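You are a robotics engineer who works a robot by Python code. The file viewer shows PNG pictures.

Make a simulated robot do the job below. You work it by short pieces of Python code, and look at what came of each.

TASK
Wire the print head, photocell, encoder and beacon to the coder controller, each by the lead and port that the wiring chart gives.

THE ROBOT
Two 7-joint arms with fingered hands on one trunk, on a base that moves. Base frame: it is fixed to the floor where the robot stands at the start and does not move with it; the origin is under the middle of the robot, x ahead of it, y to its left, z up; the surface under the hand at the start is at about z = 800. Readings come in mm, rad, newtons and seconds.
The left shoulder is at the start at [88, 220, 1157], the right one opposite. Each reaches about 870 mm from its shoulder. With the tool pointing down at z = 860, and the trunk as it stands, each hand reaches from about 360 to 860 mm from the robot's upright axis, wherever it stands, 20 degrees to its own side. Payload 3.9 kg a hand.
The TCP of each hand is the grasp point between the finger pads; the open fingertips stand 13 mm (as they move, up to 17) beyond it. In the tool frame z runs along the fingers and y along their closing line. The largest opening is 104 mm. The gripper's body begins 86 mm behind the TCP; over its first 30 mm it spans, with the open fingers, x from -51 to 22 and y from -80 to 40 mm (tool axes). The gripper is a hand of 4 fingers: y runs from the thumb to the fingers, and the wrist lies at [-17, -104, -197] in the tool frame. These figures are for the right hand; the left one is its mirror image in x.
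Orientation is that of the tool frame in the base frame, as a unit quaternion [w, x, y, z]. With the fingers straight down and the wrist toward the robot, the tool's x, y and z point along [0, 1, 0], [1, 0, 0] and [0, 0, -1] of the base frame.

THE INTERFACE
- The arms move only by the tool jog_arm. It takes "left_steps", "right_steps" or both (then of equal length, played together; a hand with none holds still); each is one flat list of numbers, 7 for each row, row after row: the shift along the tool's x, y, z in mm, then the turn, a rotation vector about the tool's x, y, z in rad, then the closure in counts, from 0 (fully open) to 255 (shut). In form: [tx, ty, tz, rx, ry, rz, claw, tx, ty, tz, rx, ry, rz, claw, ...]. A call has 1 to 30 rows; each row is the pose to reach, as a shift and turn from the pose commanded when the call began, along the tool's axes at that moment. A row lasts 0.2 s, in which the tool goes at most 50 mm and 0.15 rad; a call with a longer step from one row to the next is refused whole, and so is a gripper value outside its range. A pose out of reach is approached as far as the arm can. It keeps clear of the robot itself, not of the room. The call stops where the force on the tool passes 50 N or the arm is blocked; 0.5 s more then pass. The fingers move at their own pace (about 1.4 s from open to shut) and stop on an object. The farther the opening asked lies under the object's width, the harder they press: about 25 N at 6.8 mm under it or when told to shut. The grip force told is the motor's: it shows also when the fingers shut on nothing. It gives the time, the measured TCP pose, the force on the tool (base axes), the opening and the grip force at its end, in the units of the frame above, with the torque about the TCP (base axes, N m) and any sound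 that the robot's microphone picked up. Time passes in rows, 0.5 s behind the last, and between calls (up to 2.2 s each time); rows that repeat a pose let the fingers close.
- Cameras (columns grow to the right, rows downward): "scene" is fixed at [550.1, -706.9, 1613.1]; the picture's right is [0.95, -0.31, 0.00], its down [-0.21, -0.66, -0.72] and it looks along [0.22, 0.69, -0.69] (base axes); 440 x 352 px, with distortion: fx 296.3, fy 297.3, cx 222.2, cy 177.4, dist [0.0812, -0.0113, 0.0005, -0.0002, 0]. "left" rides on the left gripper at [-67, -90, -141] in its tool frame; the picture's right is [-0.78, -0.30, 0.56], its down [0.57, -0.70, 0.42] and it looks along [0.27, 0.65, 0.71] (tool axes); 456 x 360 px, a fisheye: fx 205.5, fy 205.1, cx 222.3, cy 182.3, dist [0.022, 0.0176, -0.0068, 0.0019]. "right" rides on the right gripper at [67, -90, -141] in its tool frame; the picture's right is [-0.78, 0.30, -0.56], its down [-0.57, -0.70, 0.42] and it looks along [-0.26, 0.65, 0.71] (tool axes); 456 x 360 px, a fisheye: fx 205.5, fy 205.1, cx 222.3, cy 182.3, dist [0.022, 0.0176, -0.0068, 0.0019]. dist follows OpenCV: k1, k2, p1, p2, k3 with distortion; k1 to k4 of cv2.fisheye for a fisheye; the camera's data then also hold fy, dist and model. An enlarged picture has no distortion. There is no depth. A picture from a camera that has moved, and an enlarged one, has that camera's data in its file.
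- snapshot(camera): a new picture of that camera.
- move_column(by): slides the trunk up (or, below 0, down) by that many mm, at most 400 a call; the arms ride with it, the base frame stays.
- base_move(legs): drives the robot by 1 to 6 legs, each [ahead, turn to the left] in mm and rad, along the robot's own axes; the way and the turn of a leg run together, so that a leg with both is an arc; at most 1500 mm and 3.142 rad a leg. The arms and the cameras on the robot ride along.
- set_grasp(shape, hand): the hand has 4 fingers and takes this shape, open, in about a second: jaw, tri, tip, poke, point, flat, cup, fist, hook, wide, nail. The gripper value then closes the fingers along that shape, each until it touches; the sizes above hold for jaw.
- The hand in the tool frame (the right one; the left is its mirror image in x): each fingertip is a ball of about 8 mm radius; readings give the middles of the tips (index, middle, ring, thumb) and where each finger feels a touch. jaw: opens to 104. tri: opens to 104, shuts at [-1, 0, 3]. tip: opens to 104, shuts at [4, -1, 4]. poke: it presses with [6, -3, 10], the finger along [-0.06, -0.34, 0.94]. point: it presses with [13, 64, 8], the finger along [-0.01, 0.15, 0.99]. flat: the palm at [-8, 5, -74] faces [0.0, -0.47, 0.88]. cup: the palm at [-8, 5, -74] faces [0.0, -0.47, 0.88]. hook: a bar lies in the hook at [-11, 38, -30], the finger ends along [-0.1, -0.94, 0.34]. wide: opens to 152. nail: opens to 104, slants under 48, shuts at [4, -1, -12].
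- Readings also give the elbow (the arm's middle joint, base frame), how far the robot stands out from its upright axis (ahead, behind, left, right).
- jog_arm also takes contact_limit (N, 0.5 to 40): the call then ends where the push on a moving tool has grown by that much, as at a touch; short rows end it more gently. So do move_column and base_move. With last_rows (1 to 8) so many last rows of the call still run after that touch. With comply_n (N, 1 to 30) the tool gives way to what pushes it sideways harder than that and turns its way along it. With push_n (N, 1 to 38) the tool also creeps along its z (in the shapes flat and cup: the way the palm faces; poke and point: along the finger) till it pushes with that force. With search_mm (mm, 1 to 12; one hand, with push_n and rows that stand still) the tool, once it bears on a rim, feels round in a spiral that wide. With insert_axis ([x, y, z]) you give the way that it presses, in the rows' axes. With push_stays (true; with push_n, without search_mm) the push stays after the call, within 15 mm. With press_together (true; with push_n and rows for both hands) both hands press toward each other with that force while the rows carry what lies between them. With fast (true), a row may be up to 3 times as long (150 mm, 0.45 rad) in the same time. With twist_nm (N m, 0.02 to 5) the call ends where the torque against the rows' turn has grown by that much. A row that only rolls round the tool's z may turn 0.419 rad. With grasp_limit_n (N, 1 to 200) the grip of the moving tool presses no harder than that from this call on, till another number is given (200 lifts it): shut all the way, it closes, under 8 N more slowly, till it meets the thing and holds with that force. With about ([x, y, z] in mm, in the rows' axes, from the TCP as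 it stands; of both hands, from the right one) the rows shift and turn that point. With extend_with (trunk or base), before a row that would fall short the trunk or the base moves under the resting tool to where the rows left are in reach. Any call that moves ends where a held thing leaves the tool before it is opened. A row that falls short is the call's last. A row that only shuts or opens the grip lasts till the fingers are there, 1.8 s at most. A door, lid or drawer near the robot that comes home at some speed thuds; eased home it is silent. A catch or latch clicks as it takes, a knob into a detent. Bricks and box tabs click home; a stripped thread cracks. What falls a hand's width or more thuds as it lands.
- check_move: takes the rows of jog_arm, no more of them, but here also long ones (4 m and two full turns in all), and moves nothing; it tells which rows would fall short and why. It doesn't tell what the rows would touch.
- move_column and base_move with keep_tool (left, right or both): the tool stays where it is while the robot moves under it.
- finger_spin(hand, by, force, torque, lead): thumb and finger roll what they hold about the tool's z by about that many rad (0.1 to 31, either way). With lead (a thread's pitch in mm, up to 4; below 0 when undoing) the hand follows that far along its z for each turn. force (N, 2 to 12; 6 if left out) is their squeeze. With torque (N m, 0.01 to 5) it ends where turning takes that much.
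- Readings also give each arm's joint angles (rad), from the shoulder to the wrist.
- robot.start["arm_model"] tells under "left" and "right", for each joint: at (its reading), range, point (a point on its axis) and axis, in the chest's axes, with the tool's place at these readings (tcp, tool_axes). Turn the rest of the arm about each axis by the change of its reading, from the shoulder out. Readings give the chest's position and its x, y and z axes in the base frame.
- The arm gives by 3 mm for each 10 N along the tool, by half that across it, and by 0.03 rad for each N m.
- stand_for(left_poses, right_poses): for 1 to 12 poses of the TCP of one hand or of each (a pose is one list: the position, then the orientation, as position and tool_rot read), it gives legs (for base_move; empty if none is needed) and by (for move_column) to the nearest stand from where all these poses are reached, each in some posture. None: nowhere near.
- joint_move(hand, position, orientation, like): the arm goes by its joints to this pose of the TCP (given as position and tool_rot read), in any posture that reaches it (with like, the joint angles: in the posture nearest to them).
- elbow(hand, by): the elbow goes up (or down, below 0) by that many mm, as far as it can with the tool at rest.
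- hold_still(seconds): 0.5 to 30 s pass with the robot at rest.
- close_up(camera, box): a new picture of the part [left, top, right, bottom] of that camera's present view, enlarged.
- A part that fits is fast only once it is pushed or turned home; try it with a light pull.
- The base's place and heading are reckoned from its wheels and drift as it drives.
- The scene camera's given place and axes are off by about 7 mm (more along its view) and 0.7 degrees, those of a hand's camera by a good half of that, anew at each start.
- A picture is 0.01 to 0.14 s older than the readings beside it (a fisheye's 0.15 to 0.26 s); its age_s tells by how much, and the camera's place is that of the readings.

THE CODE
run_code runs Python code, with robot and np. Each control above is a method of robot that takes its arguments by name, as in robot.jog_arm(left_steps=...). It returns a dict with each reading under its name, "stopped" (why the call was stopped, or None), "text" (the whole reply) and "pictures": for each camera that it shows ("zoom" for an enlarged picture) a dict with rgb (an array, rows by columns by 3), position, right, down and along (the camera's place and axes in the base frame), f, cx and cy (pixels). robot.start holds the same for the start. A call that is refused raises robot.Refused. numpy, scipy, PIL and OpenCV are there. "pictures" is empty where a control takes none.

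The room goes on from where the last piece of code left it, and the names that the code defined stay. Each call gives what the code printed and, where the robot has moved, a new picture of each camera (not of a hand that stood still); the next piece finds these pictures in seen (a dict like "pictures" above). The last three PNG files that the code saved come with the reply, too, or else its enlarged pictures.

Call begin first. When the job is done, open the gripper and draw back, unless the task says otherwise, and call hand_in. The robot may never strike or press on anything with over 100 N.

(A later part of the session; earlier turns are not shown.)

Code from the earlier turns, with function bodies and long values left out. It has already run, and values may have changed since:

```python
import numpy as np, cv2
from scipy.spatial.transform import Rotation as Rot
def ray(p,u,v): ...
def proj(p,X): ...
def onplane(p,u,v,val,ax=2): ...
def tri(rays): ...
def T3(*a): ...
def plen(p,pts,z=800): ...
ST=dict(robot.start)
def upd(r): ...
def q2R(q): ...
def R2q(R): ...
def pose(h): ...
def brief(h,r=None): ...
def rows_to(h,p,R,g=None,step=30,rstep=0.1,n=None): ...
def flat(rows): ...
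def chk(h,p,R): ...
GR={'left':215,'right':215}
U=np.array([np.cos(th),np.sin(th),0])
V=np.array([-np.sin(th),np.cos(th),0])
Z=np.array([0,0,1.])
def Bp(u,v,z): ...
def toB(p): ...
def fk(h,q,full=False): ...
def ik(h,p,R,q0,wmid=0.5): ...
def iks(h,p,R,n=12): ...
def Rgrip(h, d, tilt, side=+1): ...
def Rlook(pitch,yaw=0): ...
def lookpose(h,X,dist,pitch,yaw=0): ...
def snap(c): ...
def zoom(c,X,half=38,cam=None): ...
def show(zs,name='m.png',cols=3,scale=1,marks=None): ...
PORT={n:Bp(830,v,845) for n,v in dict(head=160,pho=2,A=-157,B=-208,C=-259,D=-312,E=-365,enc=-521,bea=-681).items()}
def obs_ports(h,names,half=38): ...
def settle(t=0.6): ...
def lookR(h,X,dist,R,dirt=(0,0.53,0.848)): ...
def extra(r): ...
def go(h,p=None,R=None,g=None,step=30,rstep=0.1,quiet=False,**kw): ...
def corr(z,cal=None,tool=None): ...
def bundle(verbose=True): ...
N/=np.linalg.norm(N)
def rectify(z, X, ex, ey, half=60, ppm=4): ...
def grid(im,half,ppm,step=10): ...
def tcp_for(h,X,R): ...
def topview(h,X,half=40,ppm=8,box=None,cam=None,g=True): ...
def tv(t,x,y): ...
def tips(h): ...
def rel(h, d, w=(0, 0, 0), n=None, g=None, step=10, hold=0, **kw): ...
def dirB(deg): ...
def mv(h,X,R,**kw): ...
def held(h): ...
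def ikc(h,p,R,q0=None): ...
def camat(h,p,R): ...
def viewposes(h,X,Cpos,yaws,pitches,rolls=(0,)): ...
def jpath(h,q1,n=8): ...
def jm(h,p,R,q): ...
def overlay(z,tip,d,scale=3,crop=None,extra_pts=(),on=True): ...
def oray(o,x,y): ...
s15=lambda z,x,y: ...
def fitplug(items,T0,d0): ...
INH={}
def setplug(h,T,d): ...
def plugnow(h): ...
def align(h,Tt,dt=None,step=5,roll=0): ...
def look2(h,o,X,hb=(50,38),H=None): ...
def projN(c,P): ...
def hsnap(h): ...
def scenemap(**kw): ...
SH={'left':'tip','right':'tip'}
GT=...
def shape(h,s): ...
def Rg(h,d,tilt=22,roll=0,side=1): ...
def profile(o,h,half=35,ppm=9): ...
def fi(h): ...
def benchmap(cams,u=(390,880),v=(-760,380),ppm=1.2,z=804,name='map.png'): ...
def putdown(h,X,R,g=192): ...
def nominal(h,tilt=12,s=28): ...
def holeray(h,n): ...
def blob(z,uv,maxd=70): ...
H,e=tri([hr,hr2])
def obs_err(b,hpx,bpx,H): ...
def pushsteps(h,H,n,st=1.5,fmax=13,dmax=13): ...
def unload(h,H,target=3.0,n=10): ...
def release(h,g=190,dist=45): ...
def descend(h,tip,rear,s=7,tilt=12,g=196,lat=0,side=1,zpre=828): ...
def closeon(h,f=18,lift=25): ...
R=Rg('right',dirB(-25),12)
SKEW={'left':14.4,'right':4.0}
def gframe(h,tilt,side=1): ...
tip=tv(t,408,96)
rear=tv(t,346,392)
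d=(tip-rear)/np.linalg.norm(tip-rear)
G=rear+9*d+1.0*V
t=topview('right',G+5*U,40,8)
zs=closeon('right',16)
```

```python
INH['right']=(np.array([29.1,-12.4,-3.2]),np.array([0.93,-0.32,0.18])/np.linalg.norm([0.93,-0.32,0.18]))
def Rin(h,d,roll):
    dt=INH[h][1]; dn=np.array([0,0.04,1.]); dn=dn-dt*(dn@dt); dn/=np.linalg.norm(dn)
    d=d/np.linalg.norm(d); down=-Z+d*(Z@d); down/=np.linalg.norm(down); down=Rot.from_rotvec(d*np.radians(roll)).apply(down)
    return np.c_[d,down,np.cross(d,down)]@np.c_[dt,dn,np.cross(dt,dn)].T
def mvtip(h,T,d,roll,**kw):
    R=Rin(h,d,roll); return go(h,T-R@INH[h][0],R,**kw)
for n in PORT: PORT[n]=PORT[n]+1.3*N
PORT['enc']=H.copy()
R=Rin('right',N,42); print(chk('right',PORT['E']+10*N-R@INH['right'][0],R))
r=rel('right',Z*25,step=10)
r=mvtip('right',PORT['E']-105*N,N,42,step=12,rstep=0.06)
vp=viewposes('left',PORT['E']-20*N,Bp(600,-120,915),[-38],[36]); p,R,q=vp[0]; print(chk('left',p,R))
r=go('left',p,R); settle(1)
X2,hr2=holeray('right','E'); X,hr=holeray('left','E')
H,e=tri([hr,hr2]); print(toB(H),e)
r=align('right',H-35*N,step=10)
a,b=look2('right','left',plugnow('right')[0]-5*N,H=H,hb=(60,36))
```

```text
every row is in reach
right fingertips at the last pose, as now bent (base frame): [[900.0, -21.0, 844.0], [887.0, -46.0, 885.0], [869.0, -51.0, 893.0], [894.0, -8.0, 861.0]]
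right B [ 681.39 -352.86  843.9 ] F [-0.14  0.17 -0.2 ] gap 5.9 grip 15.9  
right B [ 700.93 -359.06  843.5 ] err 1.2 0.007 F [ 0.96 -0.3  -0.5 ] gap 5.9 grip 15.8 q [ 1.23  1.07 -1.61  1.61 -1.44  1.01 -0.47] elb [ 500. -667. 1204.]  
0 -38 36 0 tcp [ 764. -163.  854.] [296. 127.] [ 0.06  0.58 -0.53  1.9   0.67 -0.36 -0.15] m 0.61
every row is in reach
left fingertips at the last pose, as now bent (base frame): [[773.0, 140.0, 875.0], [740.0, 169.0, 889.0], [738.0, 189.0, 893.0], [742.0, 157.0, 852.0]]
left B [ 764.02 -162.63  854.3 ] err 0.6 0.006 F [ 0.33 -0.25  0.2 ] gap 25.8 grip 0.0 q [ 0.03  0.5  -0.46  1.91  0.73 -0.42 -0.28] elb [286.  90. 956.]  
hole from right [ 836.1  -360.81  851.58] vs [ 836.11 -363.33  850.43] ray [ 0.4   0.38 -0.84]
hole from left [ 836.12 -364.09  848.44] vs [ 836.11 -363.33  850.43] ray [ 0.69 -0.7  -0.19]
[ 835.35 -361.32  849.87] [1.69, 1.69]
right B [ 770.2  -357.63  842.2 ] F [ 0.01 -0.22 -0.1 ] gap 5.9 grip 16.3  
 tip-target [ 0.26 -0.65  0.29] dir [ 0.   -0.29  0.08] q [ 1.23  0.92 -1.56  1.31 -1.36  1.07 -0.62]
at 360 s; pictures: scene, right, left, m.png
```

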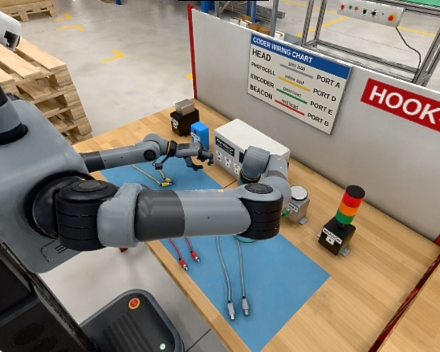

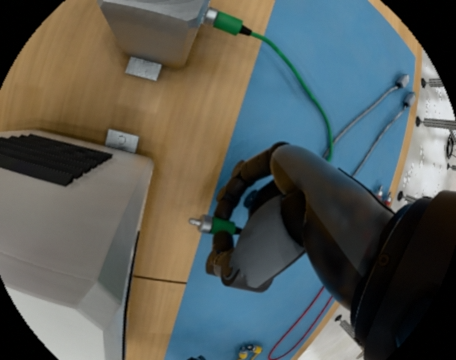

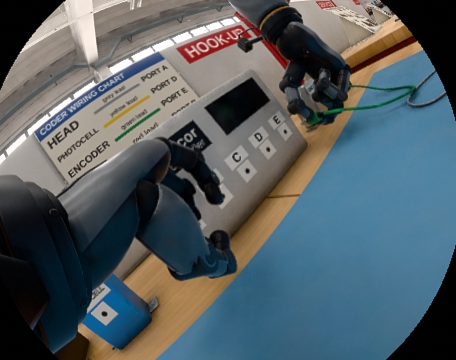

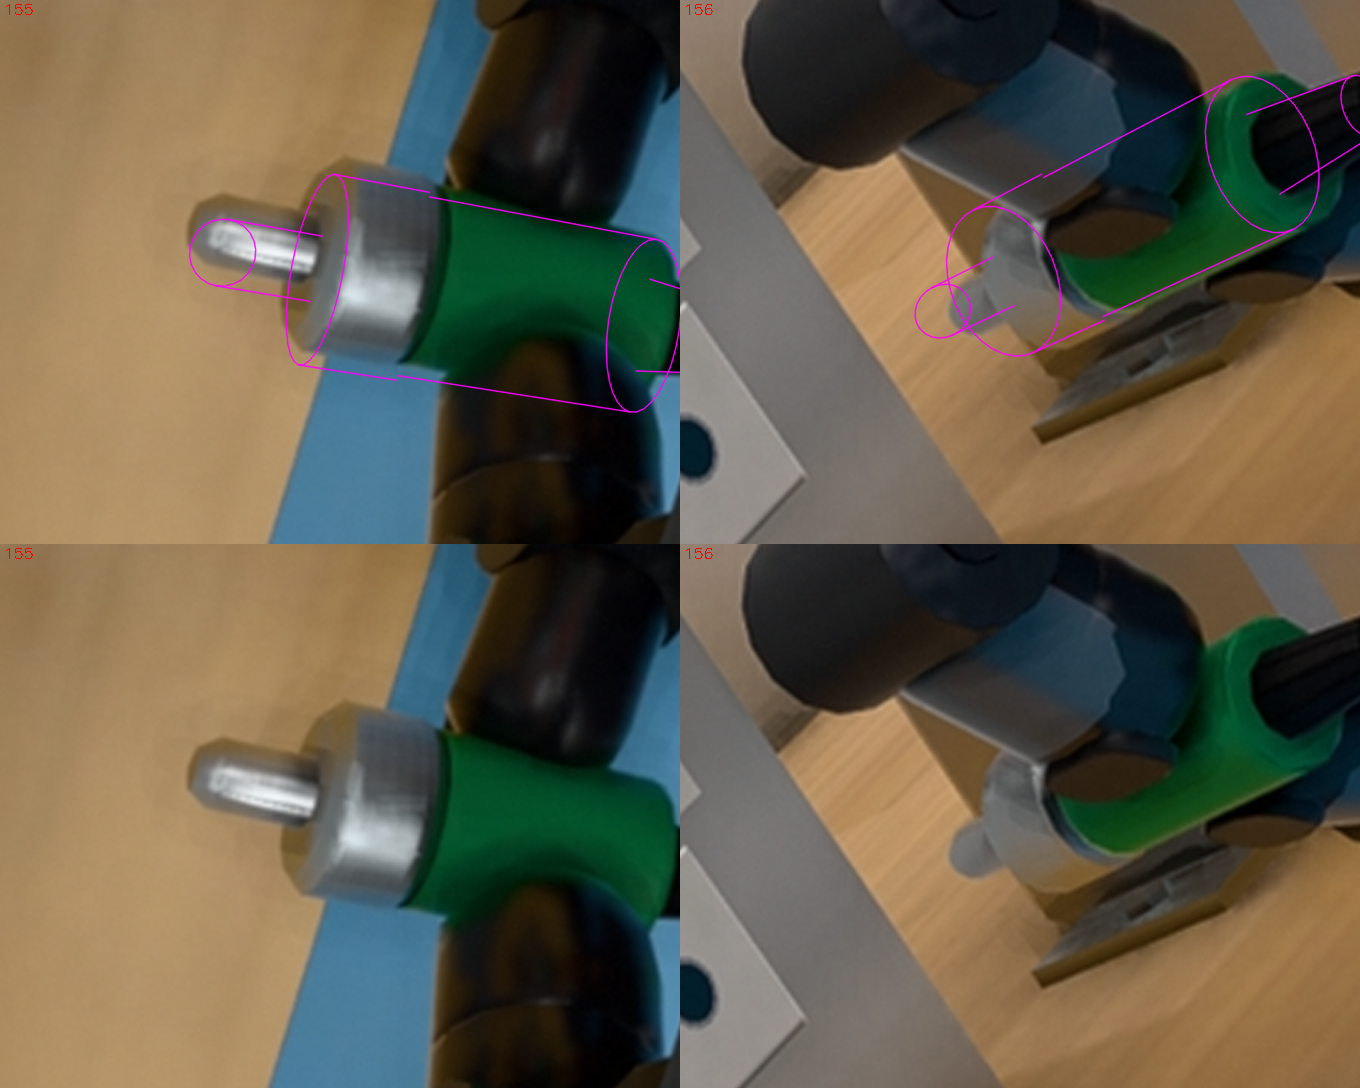

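```python
it=[(a,'p',2.5,223,231),(a,'e','col',390,163),(a,'e','col',350,359),(a,'e','body',455,186),(a,'e','body',645,232),(a,'e','body',410,364),(a,'e','body',440,369),(a,'e','pin',300,209),(a,'e','pin',290,279),
    (b,'p',2.5,295,309),(b,'e','body',460,307),(b,'e','body',620,230),(b,'e','body',545,90),(b,'p',38,597,151)]
T,d=fitplug(it,*plugnow('right')); setplug('right',T,d); print(INH['right'])
def holerel(h,b,bpx,obs_hole,own_hole):
    o,rh=obs_hole; _,rb=oray(b,*bpx); T,d=plugnow(h); B=T-2.5*d
    n=np.cross(rh,N); n/=np.linalg.norm(n); n*=np.sign(n[2])
    e=(rb*((B-o)@rb))@n
    o2,r2=own_hole; s=((B-o2)@n-e)/(r2@n); Hh=o2+s*r2
    print('e %.2f'%e,'hole',toB(Hh)); return Hh
H=holerel('right',b,(295,309),hr,hr2)
r=align('right',H-9*N,step=10)
a,b=look2('right','left',H-12*N,H=H,hb=(60,36))
```

```text
tip [ 800.61 -363.79  849.  ] yaw -1.9 pitch -1.7 res [ 0.19 -0.01 -0.08  0.34  0.3   0.12  0.06  0.11  0.01  0.13  0.18  0.01  0.13 -0.27 -0.06 -0.04 -0.13 -0.01 -0.08  0.13  0.14  0.29  0.2 ]
(array([ 29.78, -10.57,  -3.48]), array([ 0.94, -0.28,  0.18]))
e -0.13 hole [ 836.8  -360.14  850.09]
right B [ 796.34 -354.26  842.6 ] F [ 0.14  0.59 -0.5 ] gap 5.9 grip 16.3  
 tip-target [-1.3   0.87 -0.2 ] dir [-0.    0.27 -0.1 ] q [ 1.23  0.85 -1.55  1.19 -1.35  1.08 -0.73]
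at 362 s; pictures: scene, right, m.png
```

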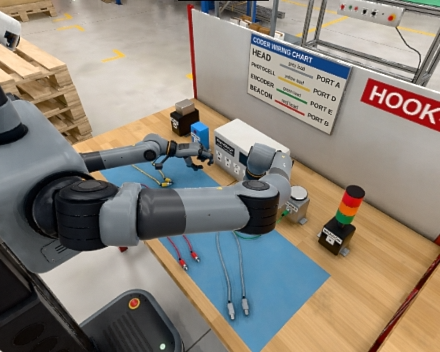

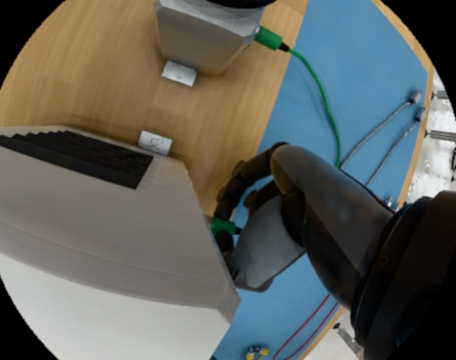

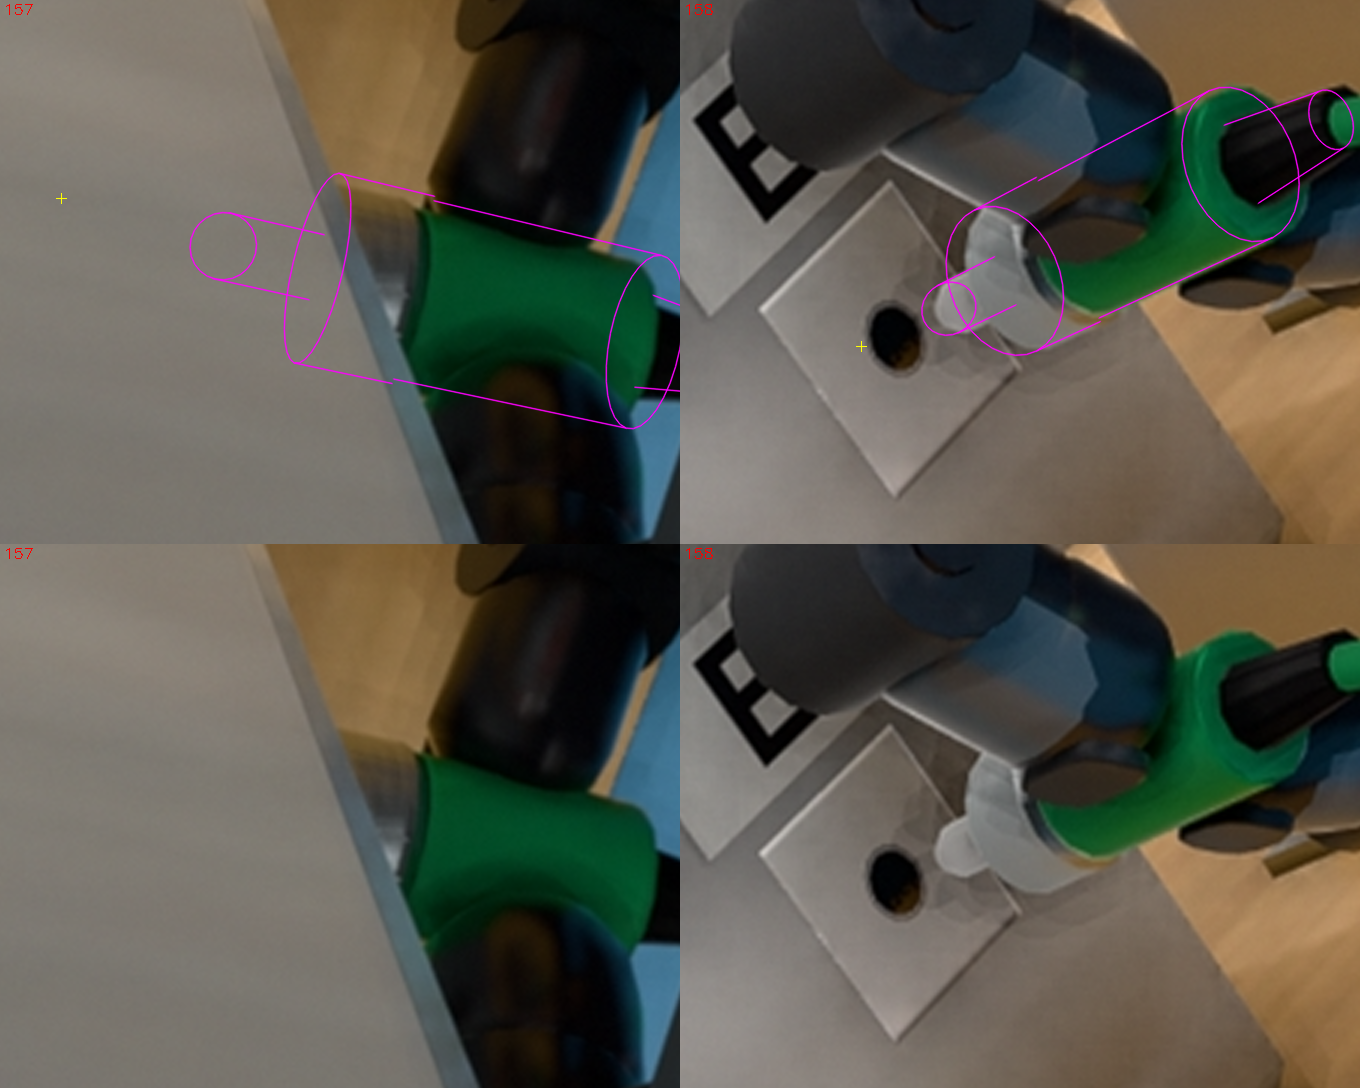

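```python
e=obs_err(b,(215,338),(281,306),H)
r=rel('right',-e-1.3*V+3*N,step=3,hold=2); settle(); print(toB(plugnow('right')[0]-H))
r=rel('right',N*10,step=0.6,contact_limit=2); settle(0.5); print('tip-H',toB(plugnow('right')[0]-H),toB(ST['right_mean force']))
def look1(o,X,h,hb=30):
    z=zoom(o,X,hb); T,d=plugnow(h); b=overlay(z,T,d,3,crop=X,on=False); show([b]); return b
b=look1('left',H-5*N,'right')
```

```text
offset -0.02 along [ 0.   -0.26  0.97]  ball centre 9.2 mm before the hole if in line
right B [ 798.91 -356.12  841.8 ] F [ 0.17 -0.62 -1.  ] gap 5.9 grip 15.7  
[-7.48 -0.73 -0.9 ]
right B [ 808.85 -356.79  841.6 ] F [-1.44  0.18 -1.2 ] gap 5.9 grip 15.9 stopped in row 15 (right hand): the force on the tool changed by as much as was asked; the commanded pose now lies on the row's line, as far along as the tool got ["stopped in row 15 (right hand): the force on the tool changed by as much as was asked; the commanded pose now lies on the row's line, as far along as the tool got"]
tip-H [ 2.55 -1.44 -1.  ] [-0.85 -0.04  0.34]
at 367 s; pictures: scene, right, m.png
```

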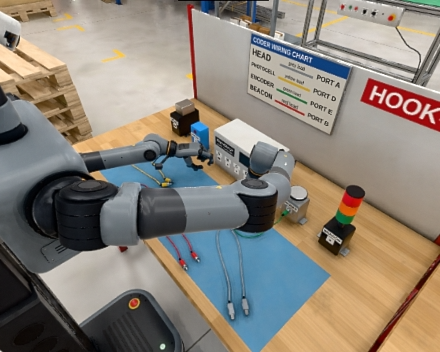

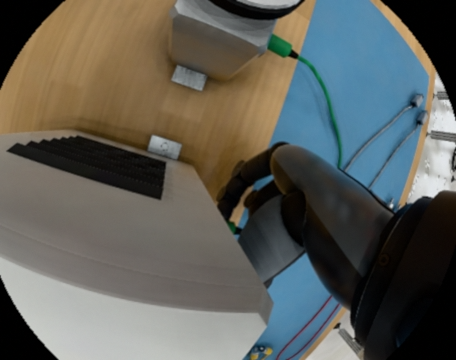

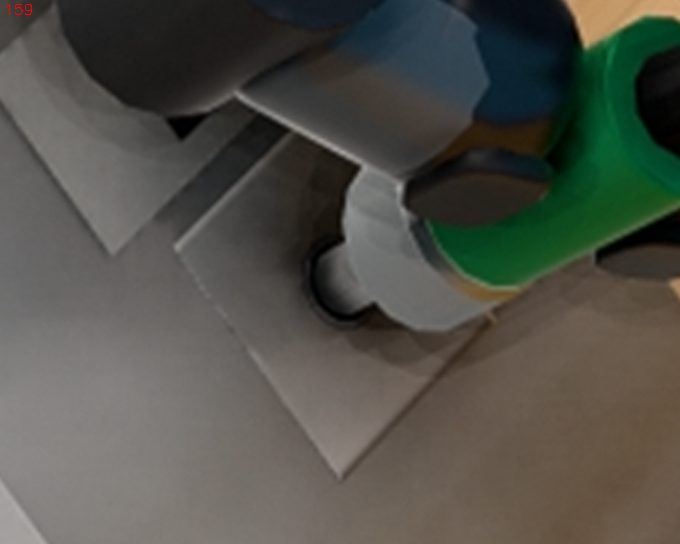

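```python
pushsteps('right',H,2,fmax=6)
r=rel('right',[0,0,0],n=1,g=255,hold=2,grasp_limit_n=24)
pushsteps('right',H,9,fmax=18,dmax=15)
fi('right'); b=look1('left',H-5*N,'right',36)
```

```text
tip-H [ 2.95 -1.28 -1.2 ] F [-2.77 -0.19  0.02] gap 5.9 grip 16.5  
tip-H [ 3.21 -1.17 -1.3 ] F [-3.49  0.29 -0.03] gap 5.9 grip 16.0  
right B [ 806.61 -356.7   841.3 ] F [-2.65 -1.37 -1.4 ] gap 6.0 grip 23.2  
tip-H [ 2.49 -1.6  -0.66] F [-5.17 -0.77 -0.38] gap 5.5 grip 24.3  
tip-H [ 3.32 -1.72 -1.02] F [-5.67 -0.58 -0.87] gap 5.5 grip 24.0  
tip-H [ 3.52 -2.08 -1.34] F [-7.33 -0.91 -0.9 ] gap 5.5 grip 23.7  
tip-H [ 5.73 -0.78 -2.28] F [-8.99 -1.72 -0.96] gap 5.5 grip 23.7  
tip-H [ 5.93 -0.25 -1.97] F [-9.91 -1.28 -0.23] gap 5.5 grip 24.0  
tip-H [ 8.3  -1.78 -0.62] F [-9.74 -1.89 -0.16] gap 5.4 grip 24.4  
tip-H [ 9.64 -1.21 -1.5 ] F [-9.08 -0.69 -0.21] gap 5.4 grip 23.7  ['heard: snap']
   tips [7.9, 8.4, -11.4] [0.5, -13.9, -13.9] touch [[5.9, 4.2, -10.2], None, None, [1.9, -8.1, -12.3]]
at 378 s; pictures: scene, right, m.png
```

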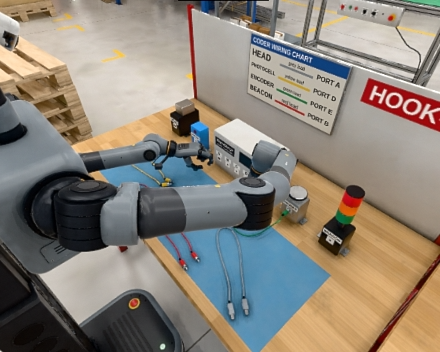

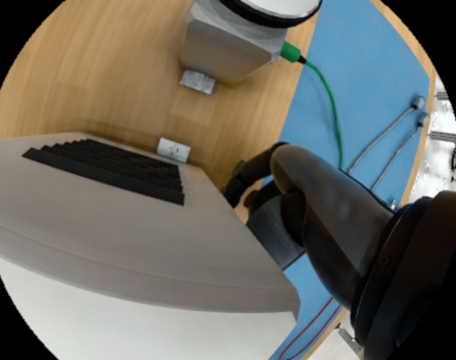

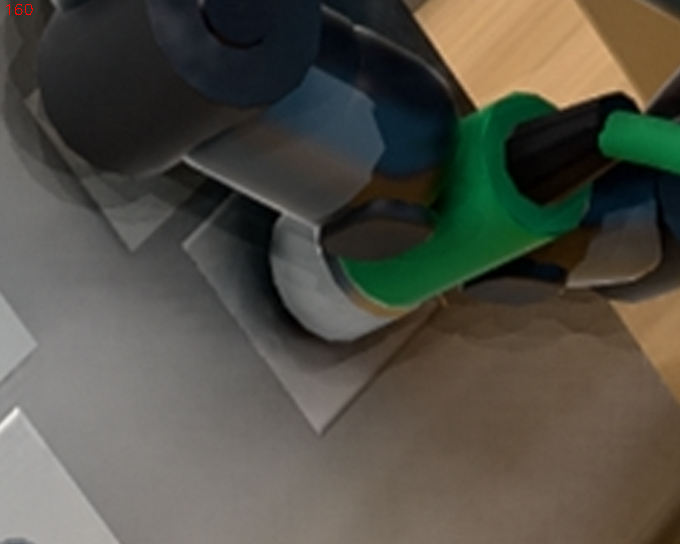

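```python
pushsteps('right',H,2,st=1.2,fmax=12.5,dmax=15)
unload('right',H,3.0)
r=release('right'); r=rel('right',-N*50+Z*50,step=15); settle()
z=zoom('left',H-15*N,36)
r=go('left',Bp(690,-60,950),Rlook(5,-10)); r=mv('right',Bp(690,-560,960),Rg('right',U,12,20)); settle()
c=hsnap('left'); benchmap([c,zoom('left',Bp(620,-90,800),60,c)],v=(-450,250),ppm=1.8); show([z],scale=1.5)
```

```text
tip-H [ 9.75 -1.19 -1.73] F [-9.55 -0.35  0.11] gap 5.4 grip 24.4  
tip-H [ 9.98 -0.92 -2.  ] F [-13.41  -0.66   1.7 ] gap 5.4 grip 24.3  
 back -2.0 tip-H [ 9.88 -0.91 -1.69] F [-10.17  -0.38   0.94] 
 back -2.0 tip-H [ 9.69 -0.83 -1.73] F [-6.78 -0.69  0.45] 
 back -2.0 tip-H [ 9.25  0.24 -0.94] F [-3.02 -0.5   0.45] 
 back -1.5 tip-H [ 8.99 -0.39 -1.4 ] F [0.19 0.21 0.76] 
 back -0.7 tip-H [ 8.66 -0.14 -1.5 ] F [ 1.68 -0.14  0.57] 
 back -0.5 tip-H [ 8.61 -0.01 -1.5 ] F [ 1.47 -0.46  0.94] 
 back -0.5 tip-H [ 8.79 -0.08 -1.9 ] F [ 3.48 -0.01 -0.04] 
right B [ 814.84 -355.77  841.2 ] F [ 2.61 -1.01  0.9 ] gap 5.7 grip 23.8  
[ 3.18 -0.75  0.51]
right B [ 813.97 -355.51  841.9 ] F [ 0.7  -0.41  0.  ] gap 27.7 grip 0.1  
right B [ 798.69 -386.6   873.1 ] F [-0.66 -0.26 -0.7 ] gap 27.6 grip 0.1  
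right B [ 748.61 -388.2   923.5 ] F [ 1.04 -0.12 -0.1 ] gap 27.6 grip 0.0  
left B [688.85 -59.8  950.6 ] err 1.3 0.004 F [-0.09  0.04  0.  ] gap 25.8 grip 0.1 q [ 0.05  0.4  -0.27  2.32  0.24 -1.5   0.32] elb [293.  71. 948.]  
right B [ 686.96 -556.41  946.9 ] err 1.5 0.002 F [-0.08 -0.18 -1.2 ] gap 27.6 grip 0.0 q [ 1.44  1.53 -1.62  1.94 -1.79  1.37 -0.64] elb [ 410. -733. 1289.]
at 399 s; pictures: scene, right, left, map.png, m.png
```

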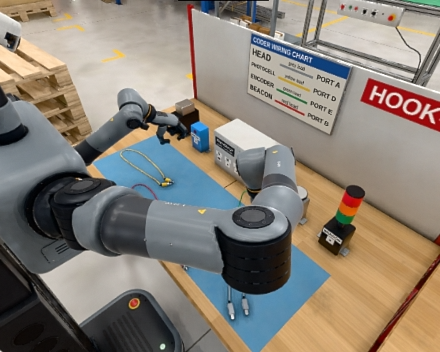

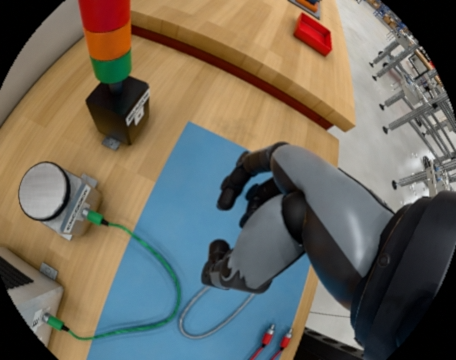

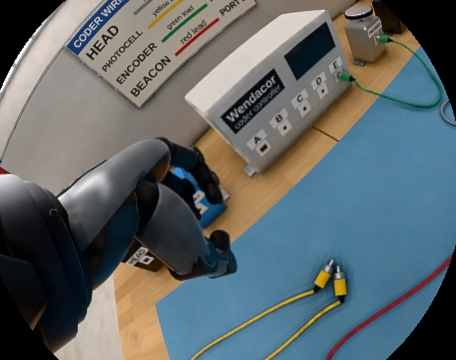

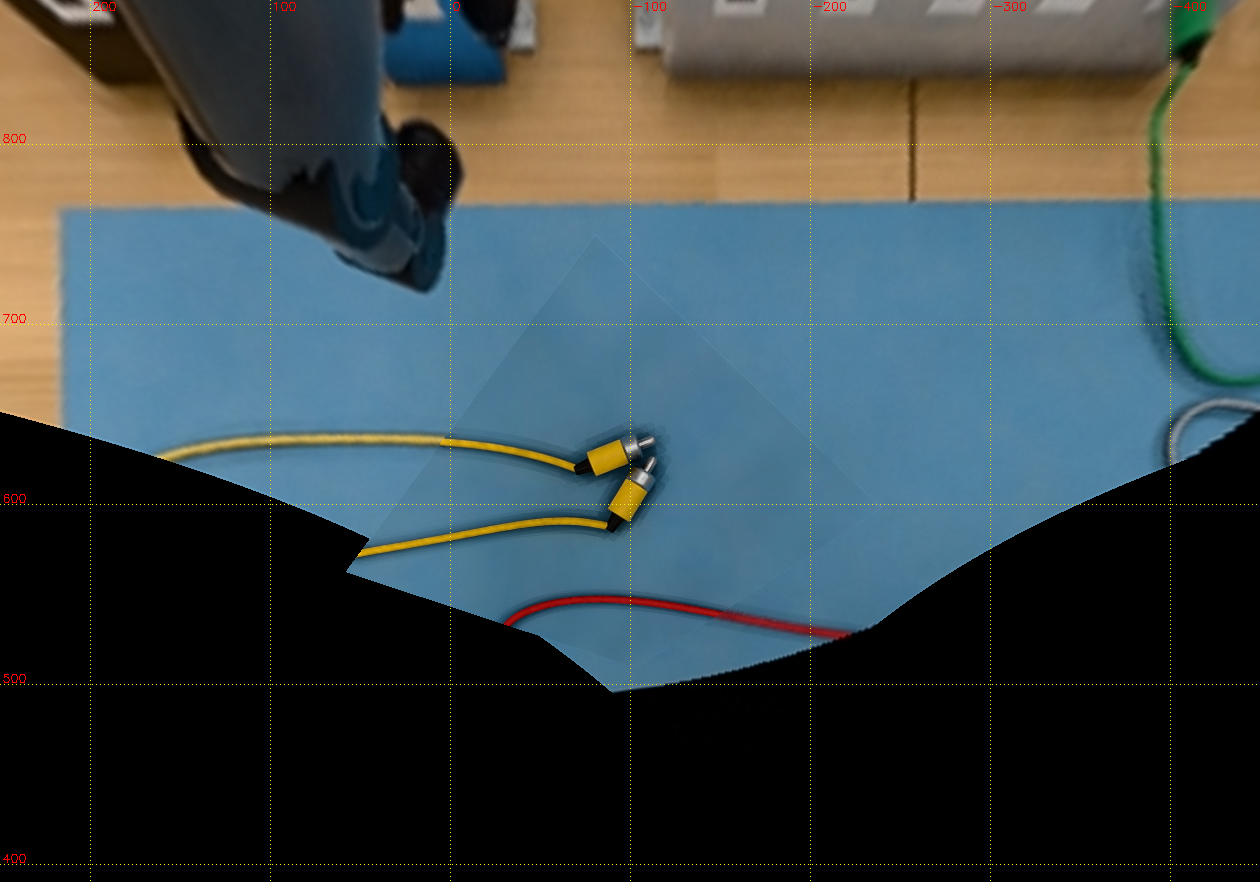

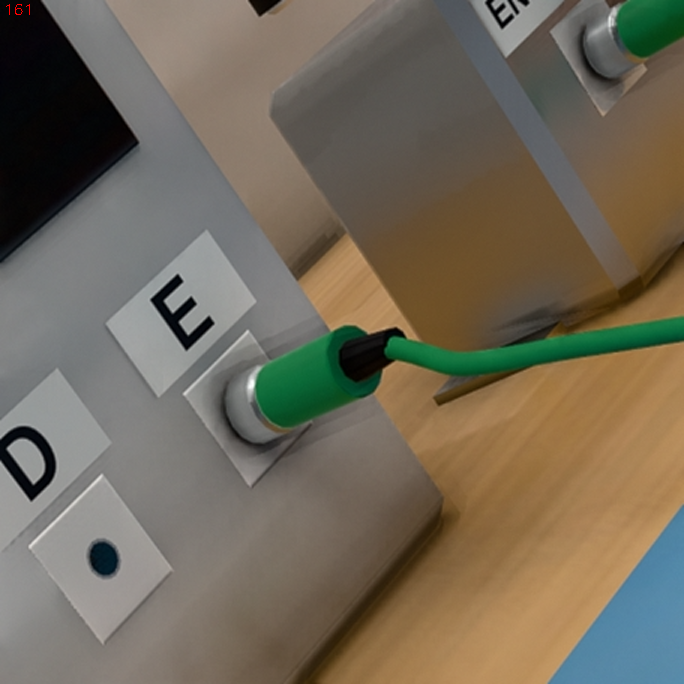

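```python
r=go('left',Bp(620,-70,900),Rlook(10,-10)); r=upd(robot.elbow(hand='left',by=120)); print(toB(r['left_elbow']))
r=upd(robot.set_grasp(shape='poke',hand='left')); GR['left']=0; print(ST['left_fingertips'])
R=Rlook(15,-10); pk=np.array([-6,-3,10.])
r=go('left',Bp(607,-74,835)-R@pk,R); settle(1)
t=topview('left',Bp(610,-85,807),45,8); show([t]); print([toB(x) for x in tips('left')])
```

```text
left B [616.5  -70.46 900.8 ] err 3.6 0.009 F [ 0.18 -0.08  0.  ] gap 25.8 grip 0.0 q [-0.34  0.39 -0.38  2.46  0.01 -1.21  0.31] elb [176.  57. 950.]  
[ 237.34  212.59 1067.1 ]
[[-5.5, -5.5, 1.4], [11.2, -2.9, -41.0], [30.4, -7.1, -47.0], [-17.3, 0.5, -34.3]]
left B [608.58 -69.13 845.3 ] err 1.0 0.004 F [ 0.09 -0.04  0.1 ] gap 0.1 grip 0.1 q [-0.29  1.   -0.64  2.33 -0.27 -0.79  1.08] elb [ 195.  192. 1048.]  
[array([608.43, -75.69, 843.22]), array([594.2 , -73.58, 882.84])]
at 405 s; pictures: scene, left, m.png
```

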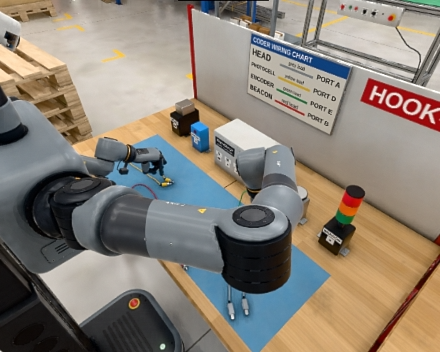

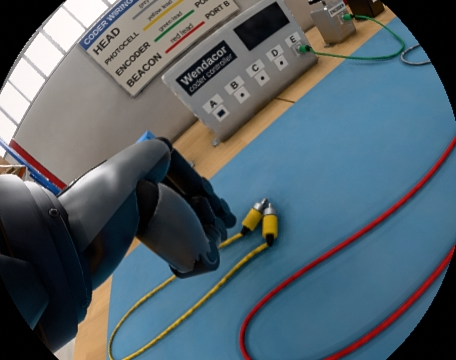

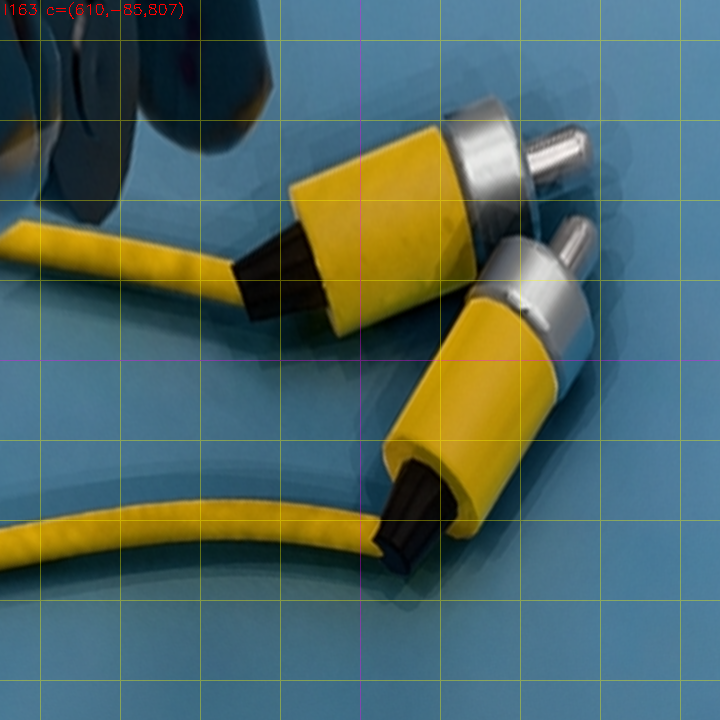

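```python
e=Bp(603,-74,818)-tips('left')[0]; r=rel('left',e,step=6,contact_limit=3)
r=rel('left',-Z*10,step=0.8,contact_limit=2); print([toB(x) for x in tips('left')])
r=rel('left',Z*1.5,n=1)
r=rel('left',Bp(52,-12,0),step=3,contact_limit=4)
r=rel('left',Bp(-4,0,50),step=10); settle(1)
r=go('left',Bp(680,-40,920),Rlook(-5,-10)); settle(1)
t=topview('left',Bp(630,-85,807),70,5); show([t])
```

```text
left B [603.73 -65.97 820.  ] F [0.29 0.42 0.3 ] gap 0.1 grip 0.1  
left B [603.54 -67.19 809.5 ] F [ 0.58  0.08 -0.2 ] gap 0.1 grip 0.0  
[array([603.07, -73.72, 807.02]), array([588.84, -71.61, 846.64])]
left B [604.97 -67.91 812.  ] F [-0.17 -0.91  0.4 ] gap 0.1 grip 0.2  
left B [656.01 -78.8  812.2 ] F [0.17 0.14 0.8 ] gap 0.1 grip 0.2  
left B [652.01 -81.77 863.  ] F [ 0.28 -0.12 -0.5 ] gap 0.1 grip 0.0  
left B [680.77 -36.76 919.6 ] err 3.4 0.008 F [-0.05  0.13 -0.1 ] gap 0.1 grip 0.1 q [ 0.26  1.16 -0.56  2.29  0.69 -1.23  0.82] elb [ 328.  216. 1098.]
at 418 s; pictures: scene, left, m.png
```

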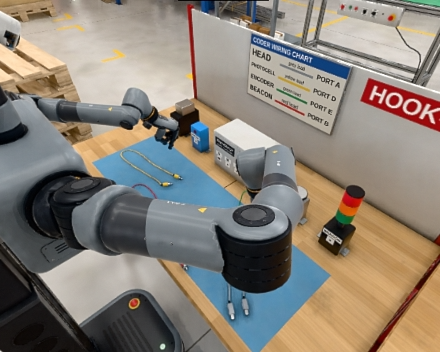

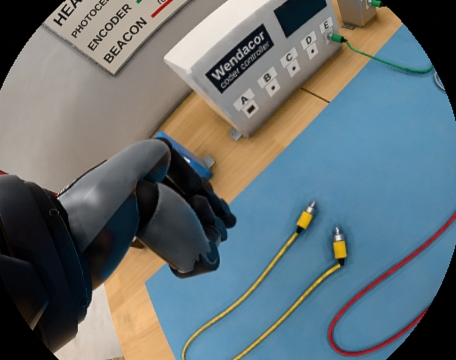

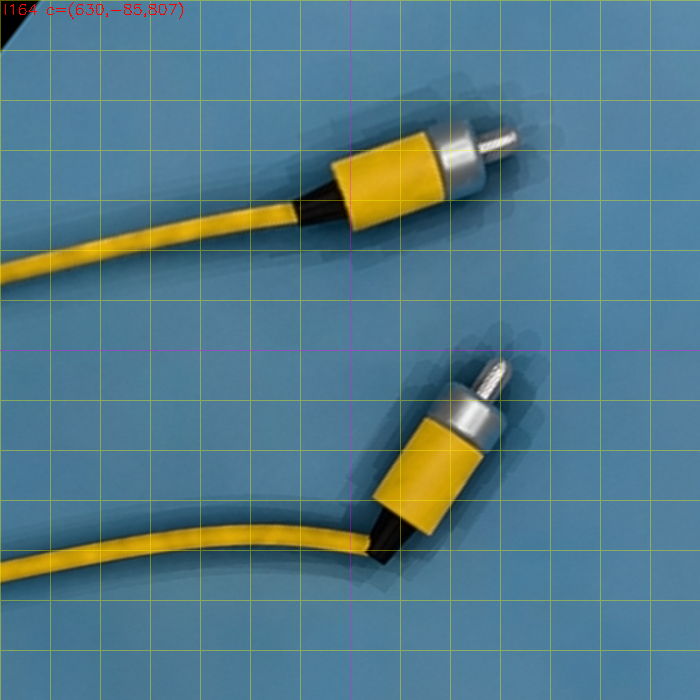

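```python
SKEW['left']=3.0; shape('left','nail')
tip=tv(t,517,135); rear=tv(t,343,197)
r=go('left',g=196,quiet=True); settle(1)
z=descend('left',tip,rear,8.5,lat=0)
G=held('left'); G[2]=807; t=topview('left',G,40,8); show([t,t['z']])
```

```text
len 36.9 yaw -70 [663.45 -91.61 807.  ]
left B [663.92 -90.03 815.3 ] err 0.8 0.003 F [-0.03 -0.32 -0.5 ] gap 24.6 grip 0.1 q [ 0.03  0.77 -0.77  2.13 -0.08 -1.23  1.49] elb [281. 150. 992.]  
left B [665.16 -89.69 802.9 ] F [ 0.46 -0.2  -0.6 ] gap 24.6 grip 0.0  
left B [664.32 -90.63 795.8 ] F [-0.12 -1.04  1.1 ] gap 25.0 grip 0.1 stopped in row 12 (left hand): the force on the tool changed by as much as was asked; the commanded pose now lies on the row's line, as far along as the tool got ["stopped in row 12 (left hand): the force on the tool changed by as much as was asked; the commanded pose now lies on the row's line, as far along as the tool got"]
[-0.01 -0.15  1.28] [array([684.29, -88.75, 810.68]), array([644.64, -95.56, 809.5 ])] [  0.44  -0.48 -18.04]
at 430 s; pictures: scene, left, m.png
```

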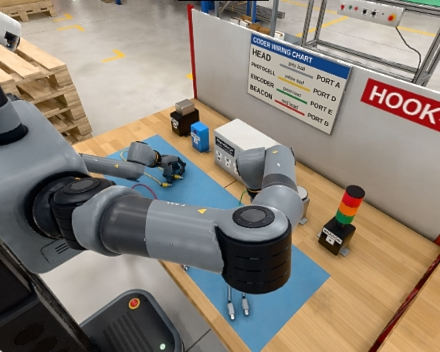

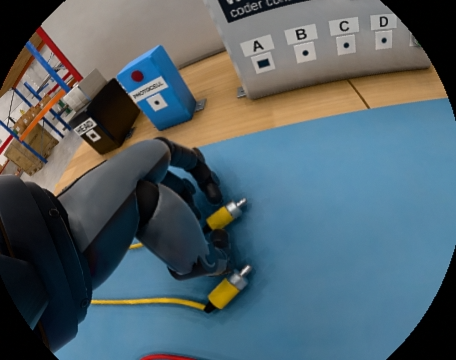

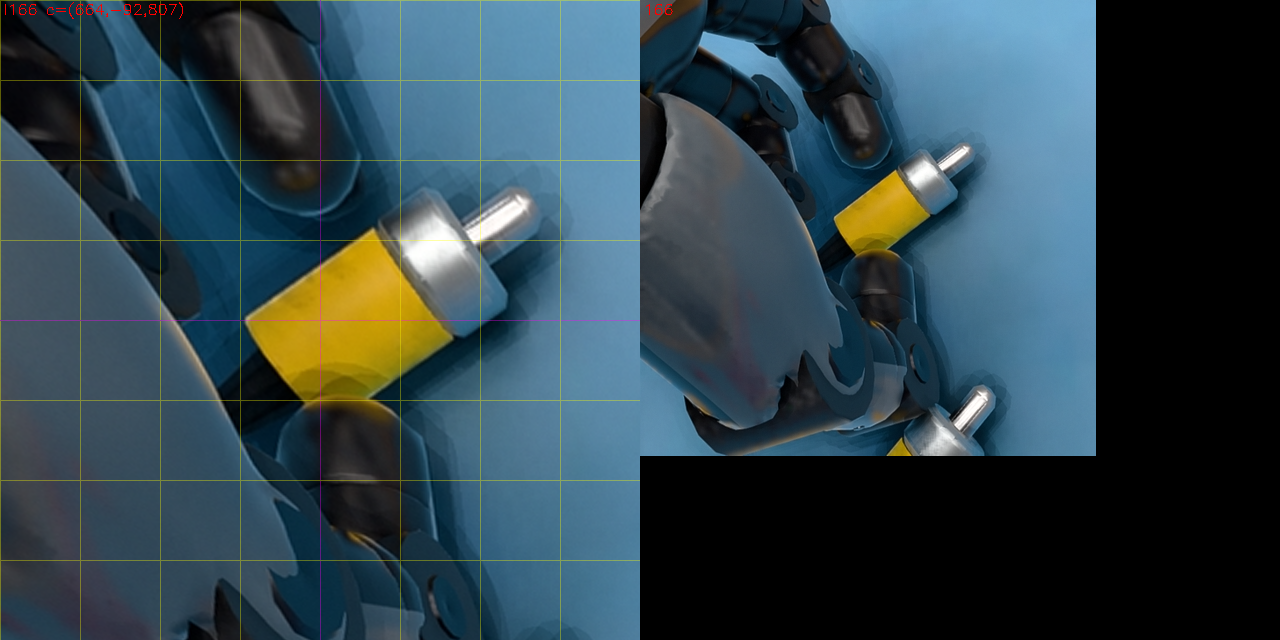

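```python
d=dirB(-59); r=rel('left',Z*2+d*2.0,w=Z*np.radians(4),n=2,g=205,hold=2)
r=rel('left',-Z*6,step=0.6,contact_limit=2.5); settle(); print([toB(x) for x in tips('left')],toB(ST['left_mean force']))
G=held('left'); G[2]=807; t=topview('left',G,40,8); show([t,t['z']])
```

```text
left B [665.58 -92.26 796.3 ] F [-0.6  -0.39 -0.5 ] gap 20.2 grip 0.0  
left B [665.96 -91.12 796.2 ] F [0.13 0.05 1.7 ] gap 19.9 grip 0.0 stopped in row 7 (left hand): the force on the tool changed by as much as was asked; the commanded pose now lies on the row's line, as far along as the tool got ["stopped in row 7 (left hand): the force on the tool changed by as much as was asked; the commanded pose now lies on the row's line, as far along as the tool got"]
[array([683.02, -88.35, 809.57]), array([646.86, -98.35, 808.97])] [-0.6   0.46  2.33]
at 434 s; pictures: scene, left, m.png
```

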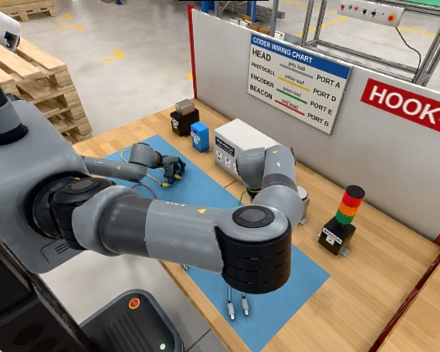

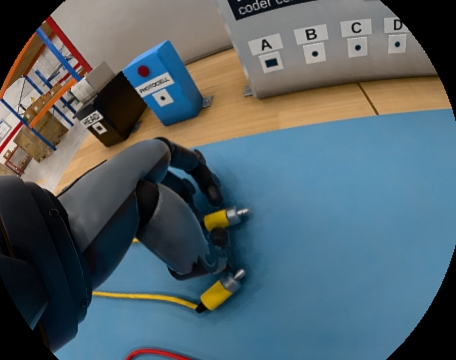

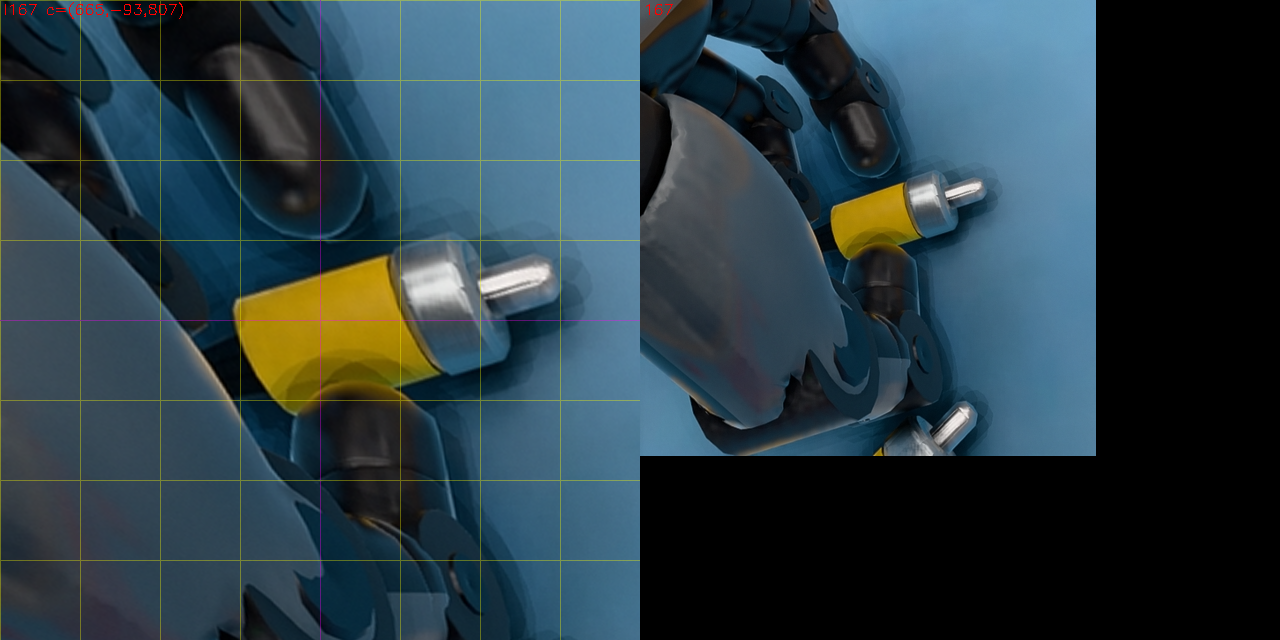

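```python
d=dirB(-74); r=rel('left',Z*1.5-d*2.3-U*1.0,w=Z*np.radians(-9),n=3,hold=2)
r=rel('left',-Z*5,step=0.6,contact_limit=2); settle(); print([toB(x) for x in tips('left')],toB(ST['left_mean force']))
G=held('left'); G[2]=807; t=topview('left',G,40,8); show([t,t['z']])
```

```text
left B [663.42 -89.16 797.3 ] F [-0.54  0.77 -0.3 ] gap 20.0 grip 0.1  
left B [664.25 -90.28 795.7 ] F [-0.29  0.34  0.1 ] gap 19.9 grip 0.0 stopped in row 5 (left hand): the force on the tool changed by as much as was asked; the commanded pose now lies on the row's line, as far along as the tool got ["stopped in row 5 (left hand): the force on the tool changed by as much as was asked; the commanded pose now lies on the row's line, as far along as the tool got"]
[array([681.6 , -90.2 , 809.16]), array([644.81, -93.25, 808.3 ])] [ 0.26 -0.15  0.17]
at 438 s; pictures: scene, left, m.png
```

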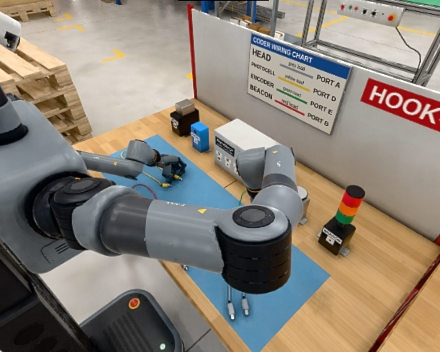

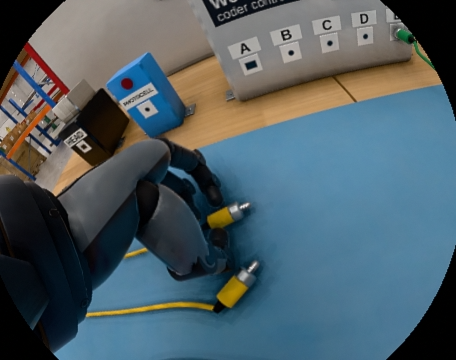

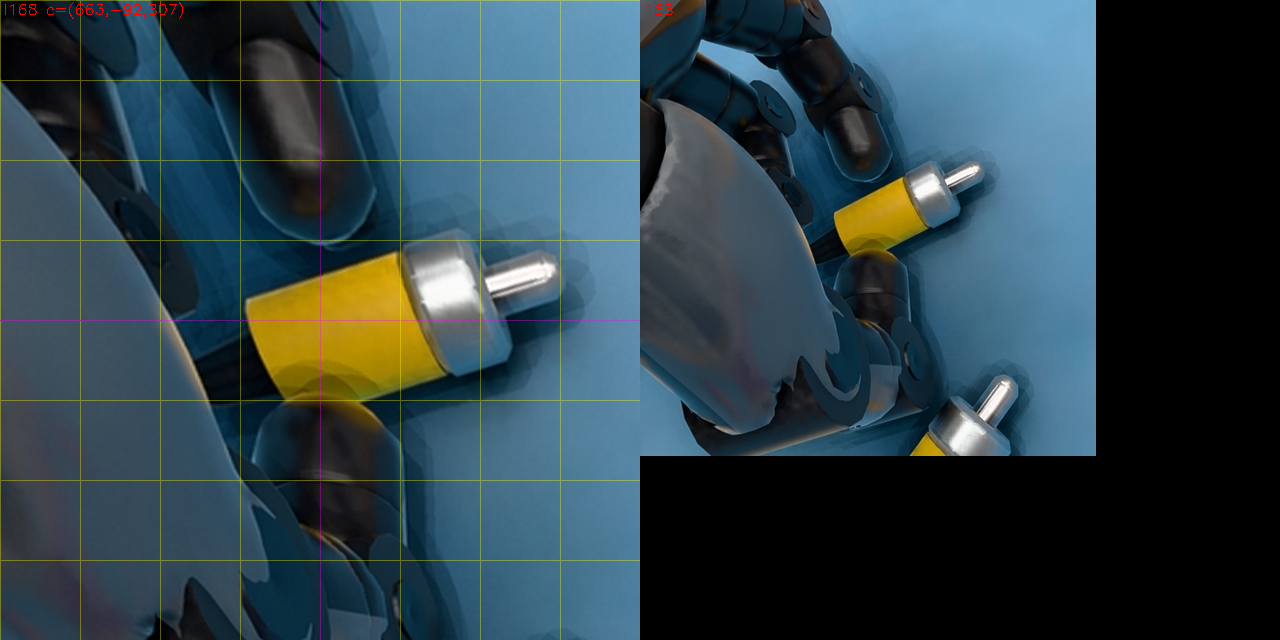

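```python
r=rel('left',d*0.8,n=1,hold=1)
zs=closeon('left',16); show(zs,scale=1.5)
```

```text
left B [664.34 -90.32 795.7 ] F [0.55 0.53 0.  ] gap 19.9 grip 0.1  
left B [664.79 -91.05 795.1 ] F [-0.01  0.98  2.  ] gap 9.9 grip 4.9  
   tips [-8.4, 9.7, -12.1] [-1.3, -14.9, -14.4] touch [[-7.4, 5.6, -12.1], None, None, [-0.2, -11.4, -11.1]]
left B [662.91 -91.12 795.9 ] F [ 0.83 -1.12  3.2 ] gap 8.3 grip 9.8  
left B [663.92 -92.31 819.1 ] F [-0.08 -0.95  0.1 ] gap 7.1 grip 9.9  
left B [663.83 -92.27 818.8 ] F [ 0.29 -0.34 -0.2 ] gap 6.0 grip 15.8  
   tips [-8.3, 8.2, -11.5] [1.8, -14.1, -14.6] touch [[-6.5, 4.1, -11.6], None, None, [0.3, -8.2, -12.4]]
at 444 s; pictures: scene, left, m.png
```

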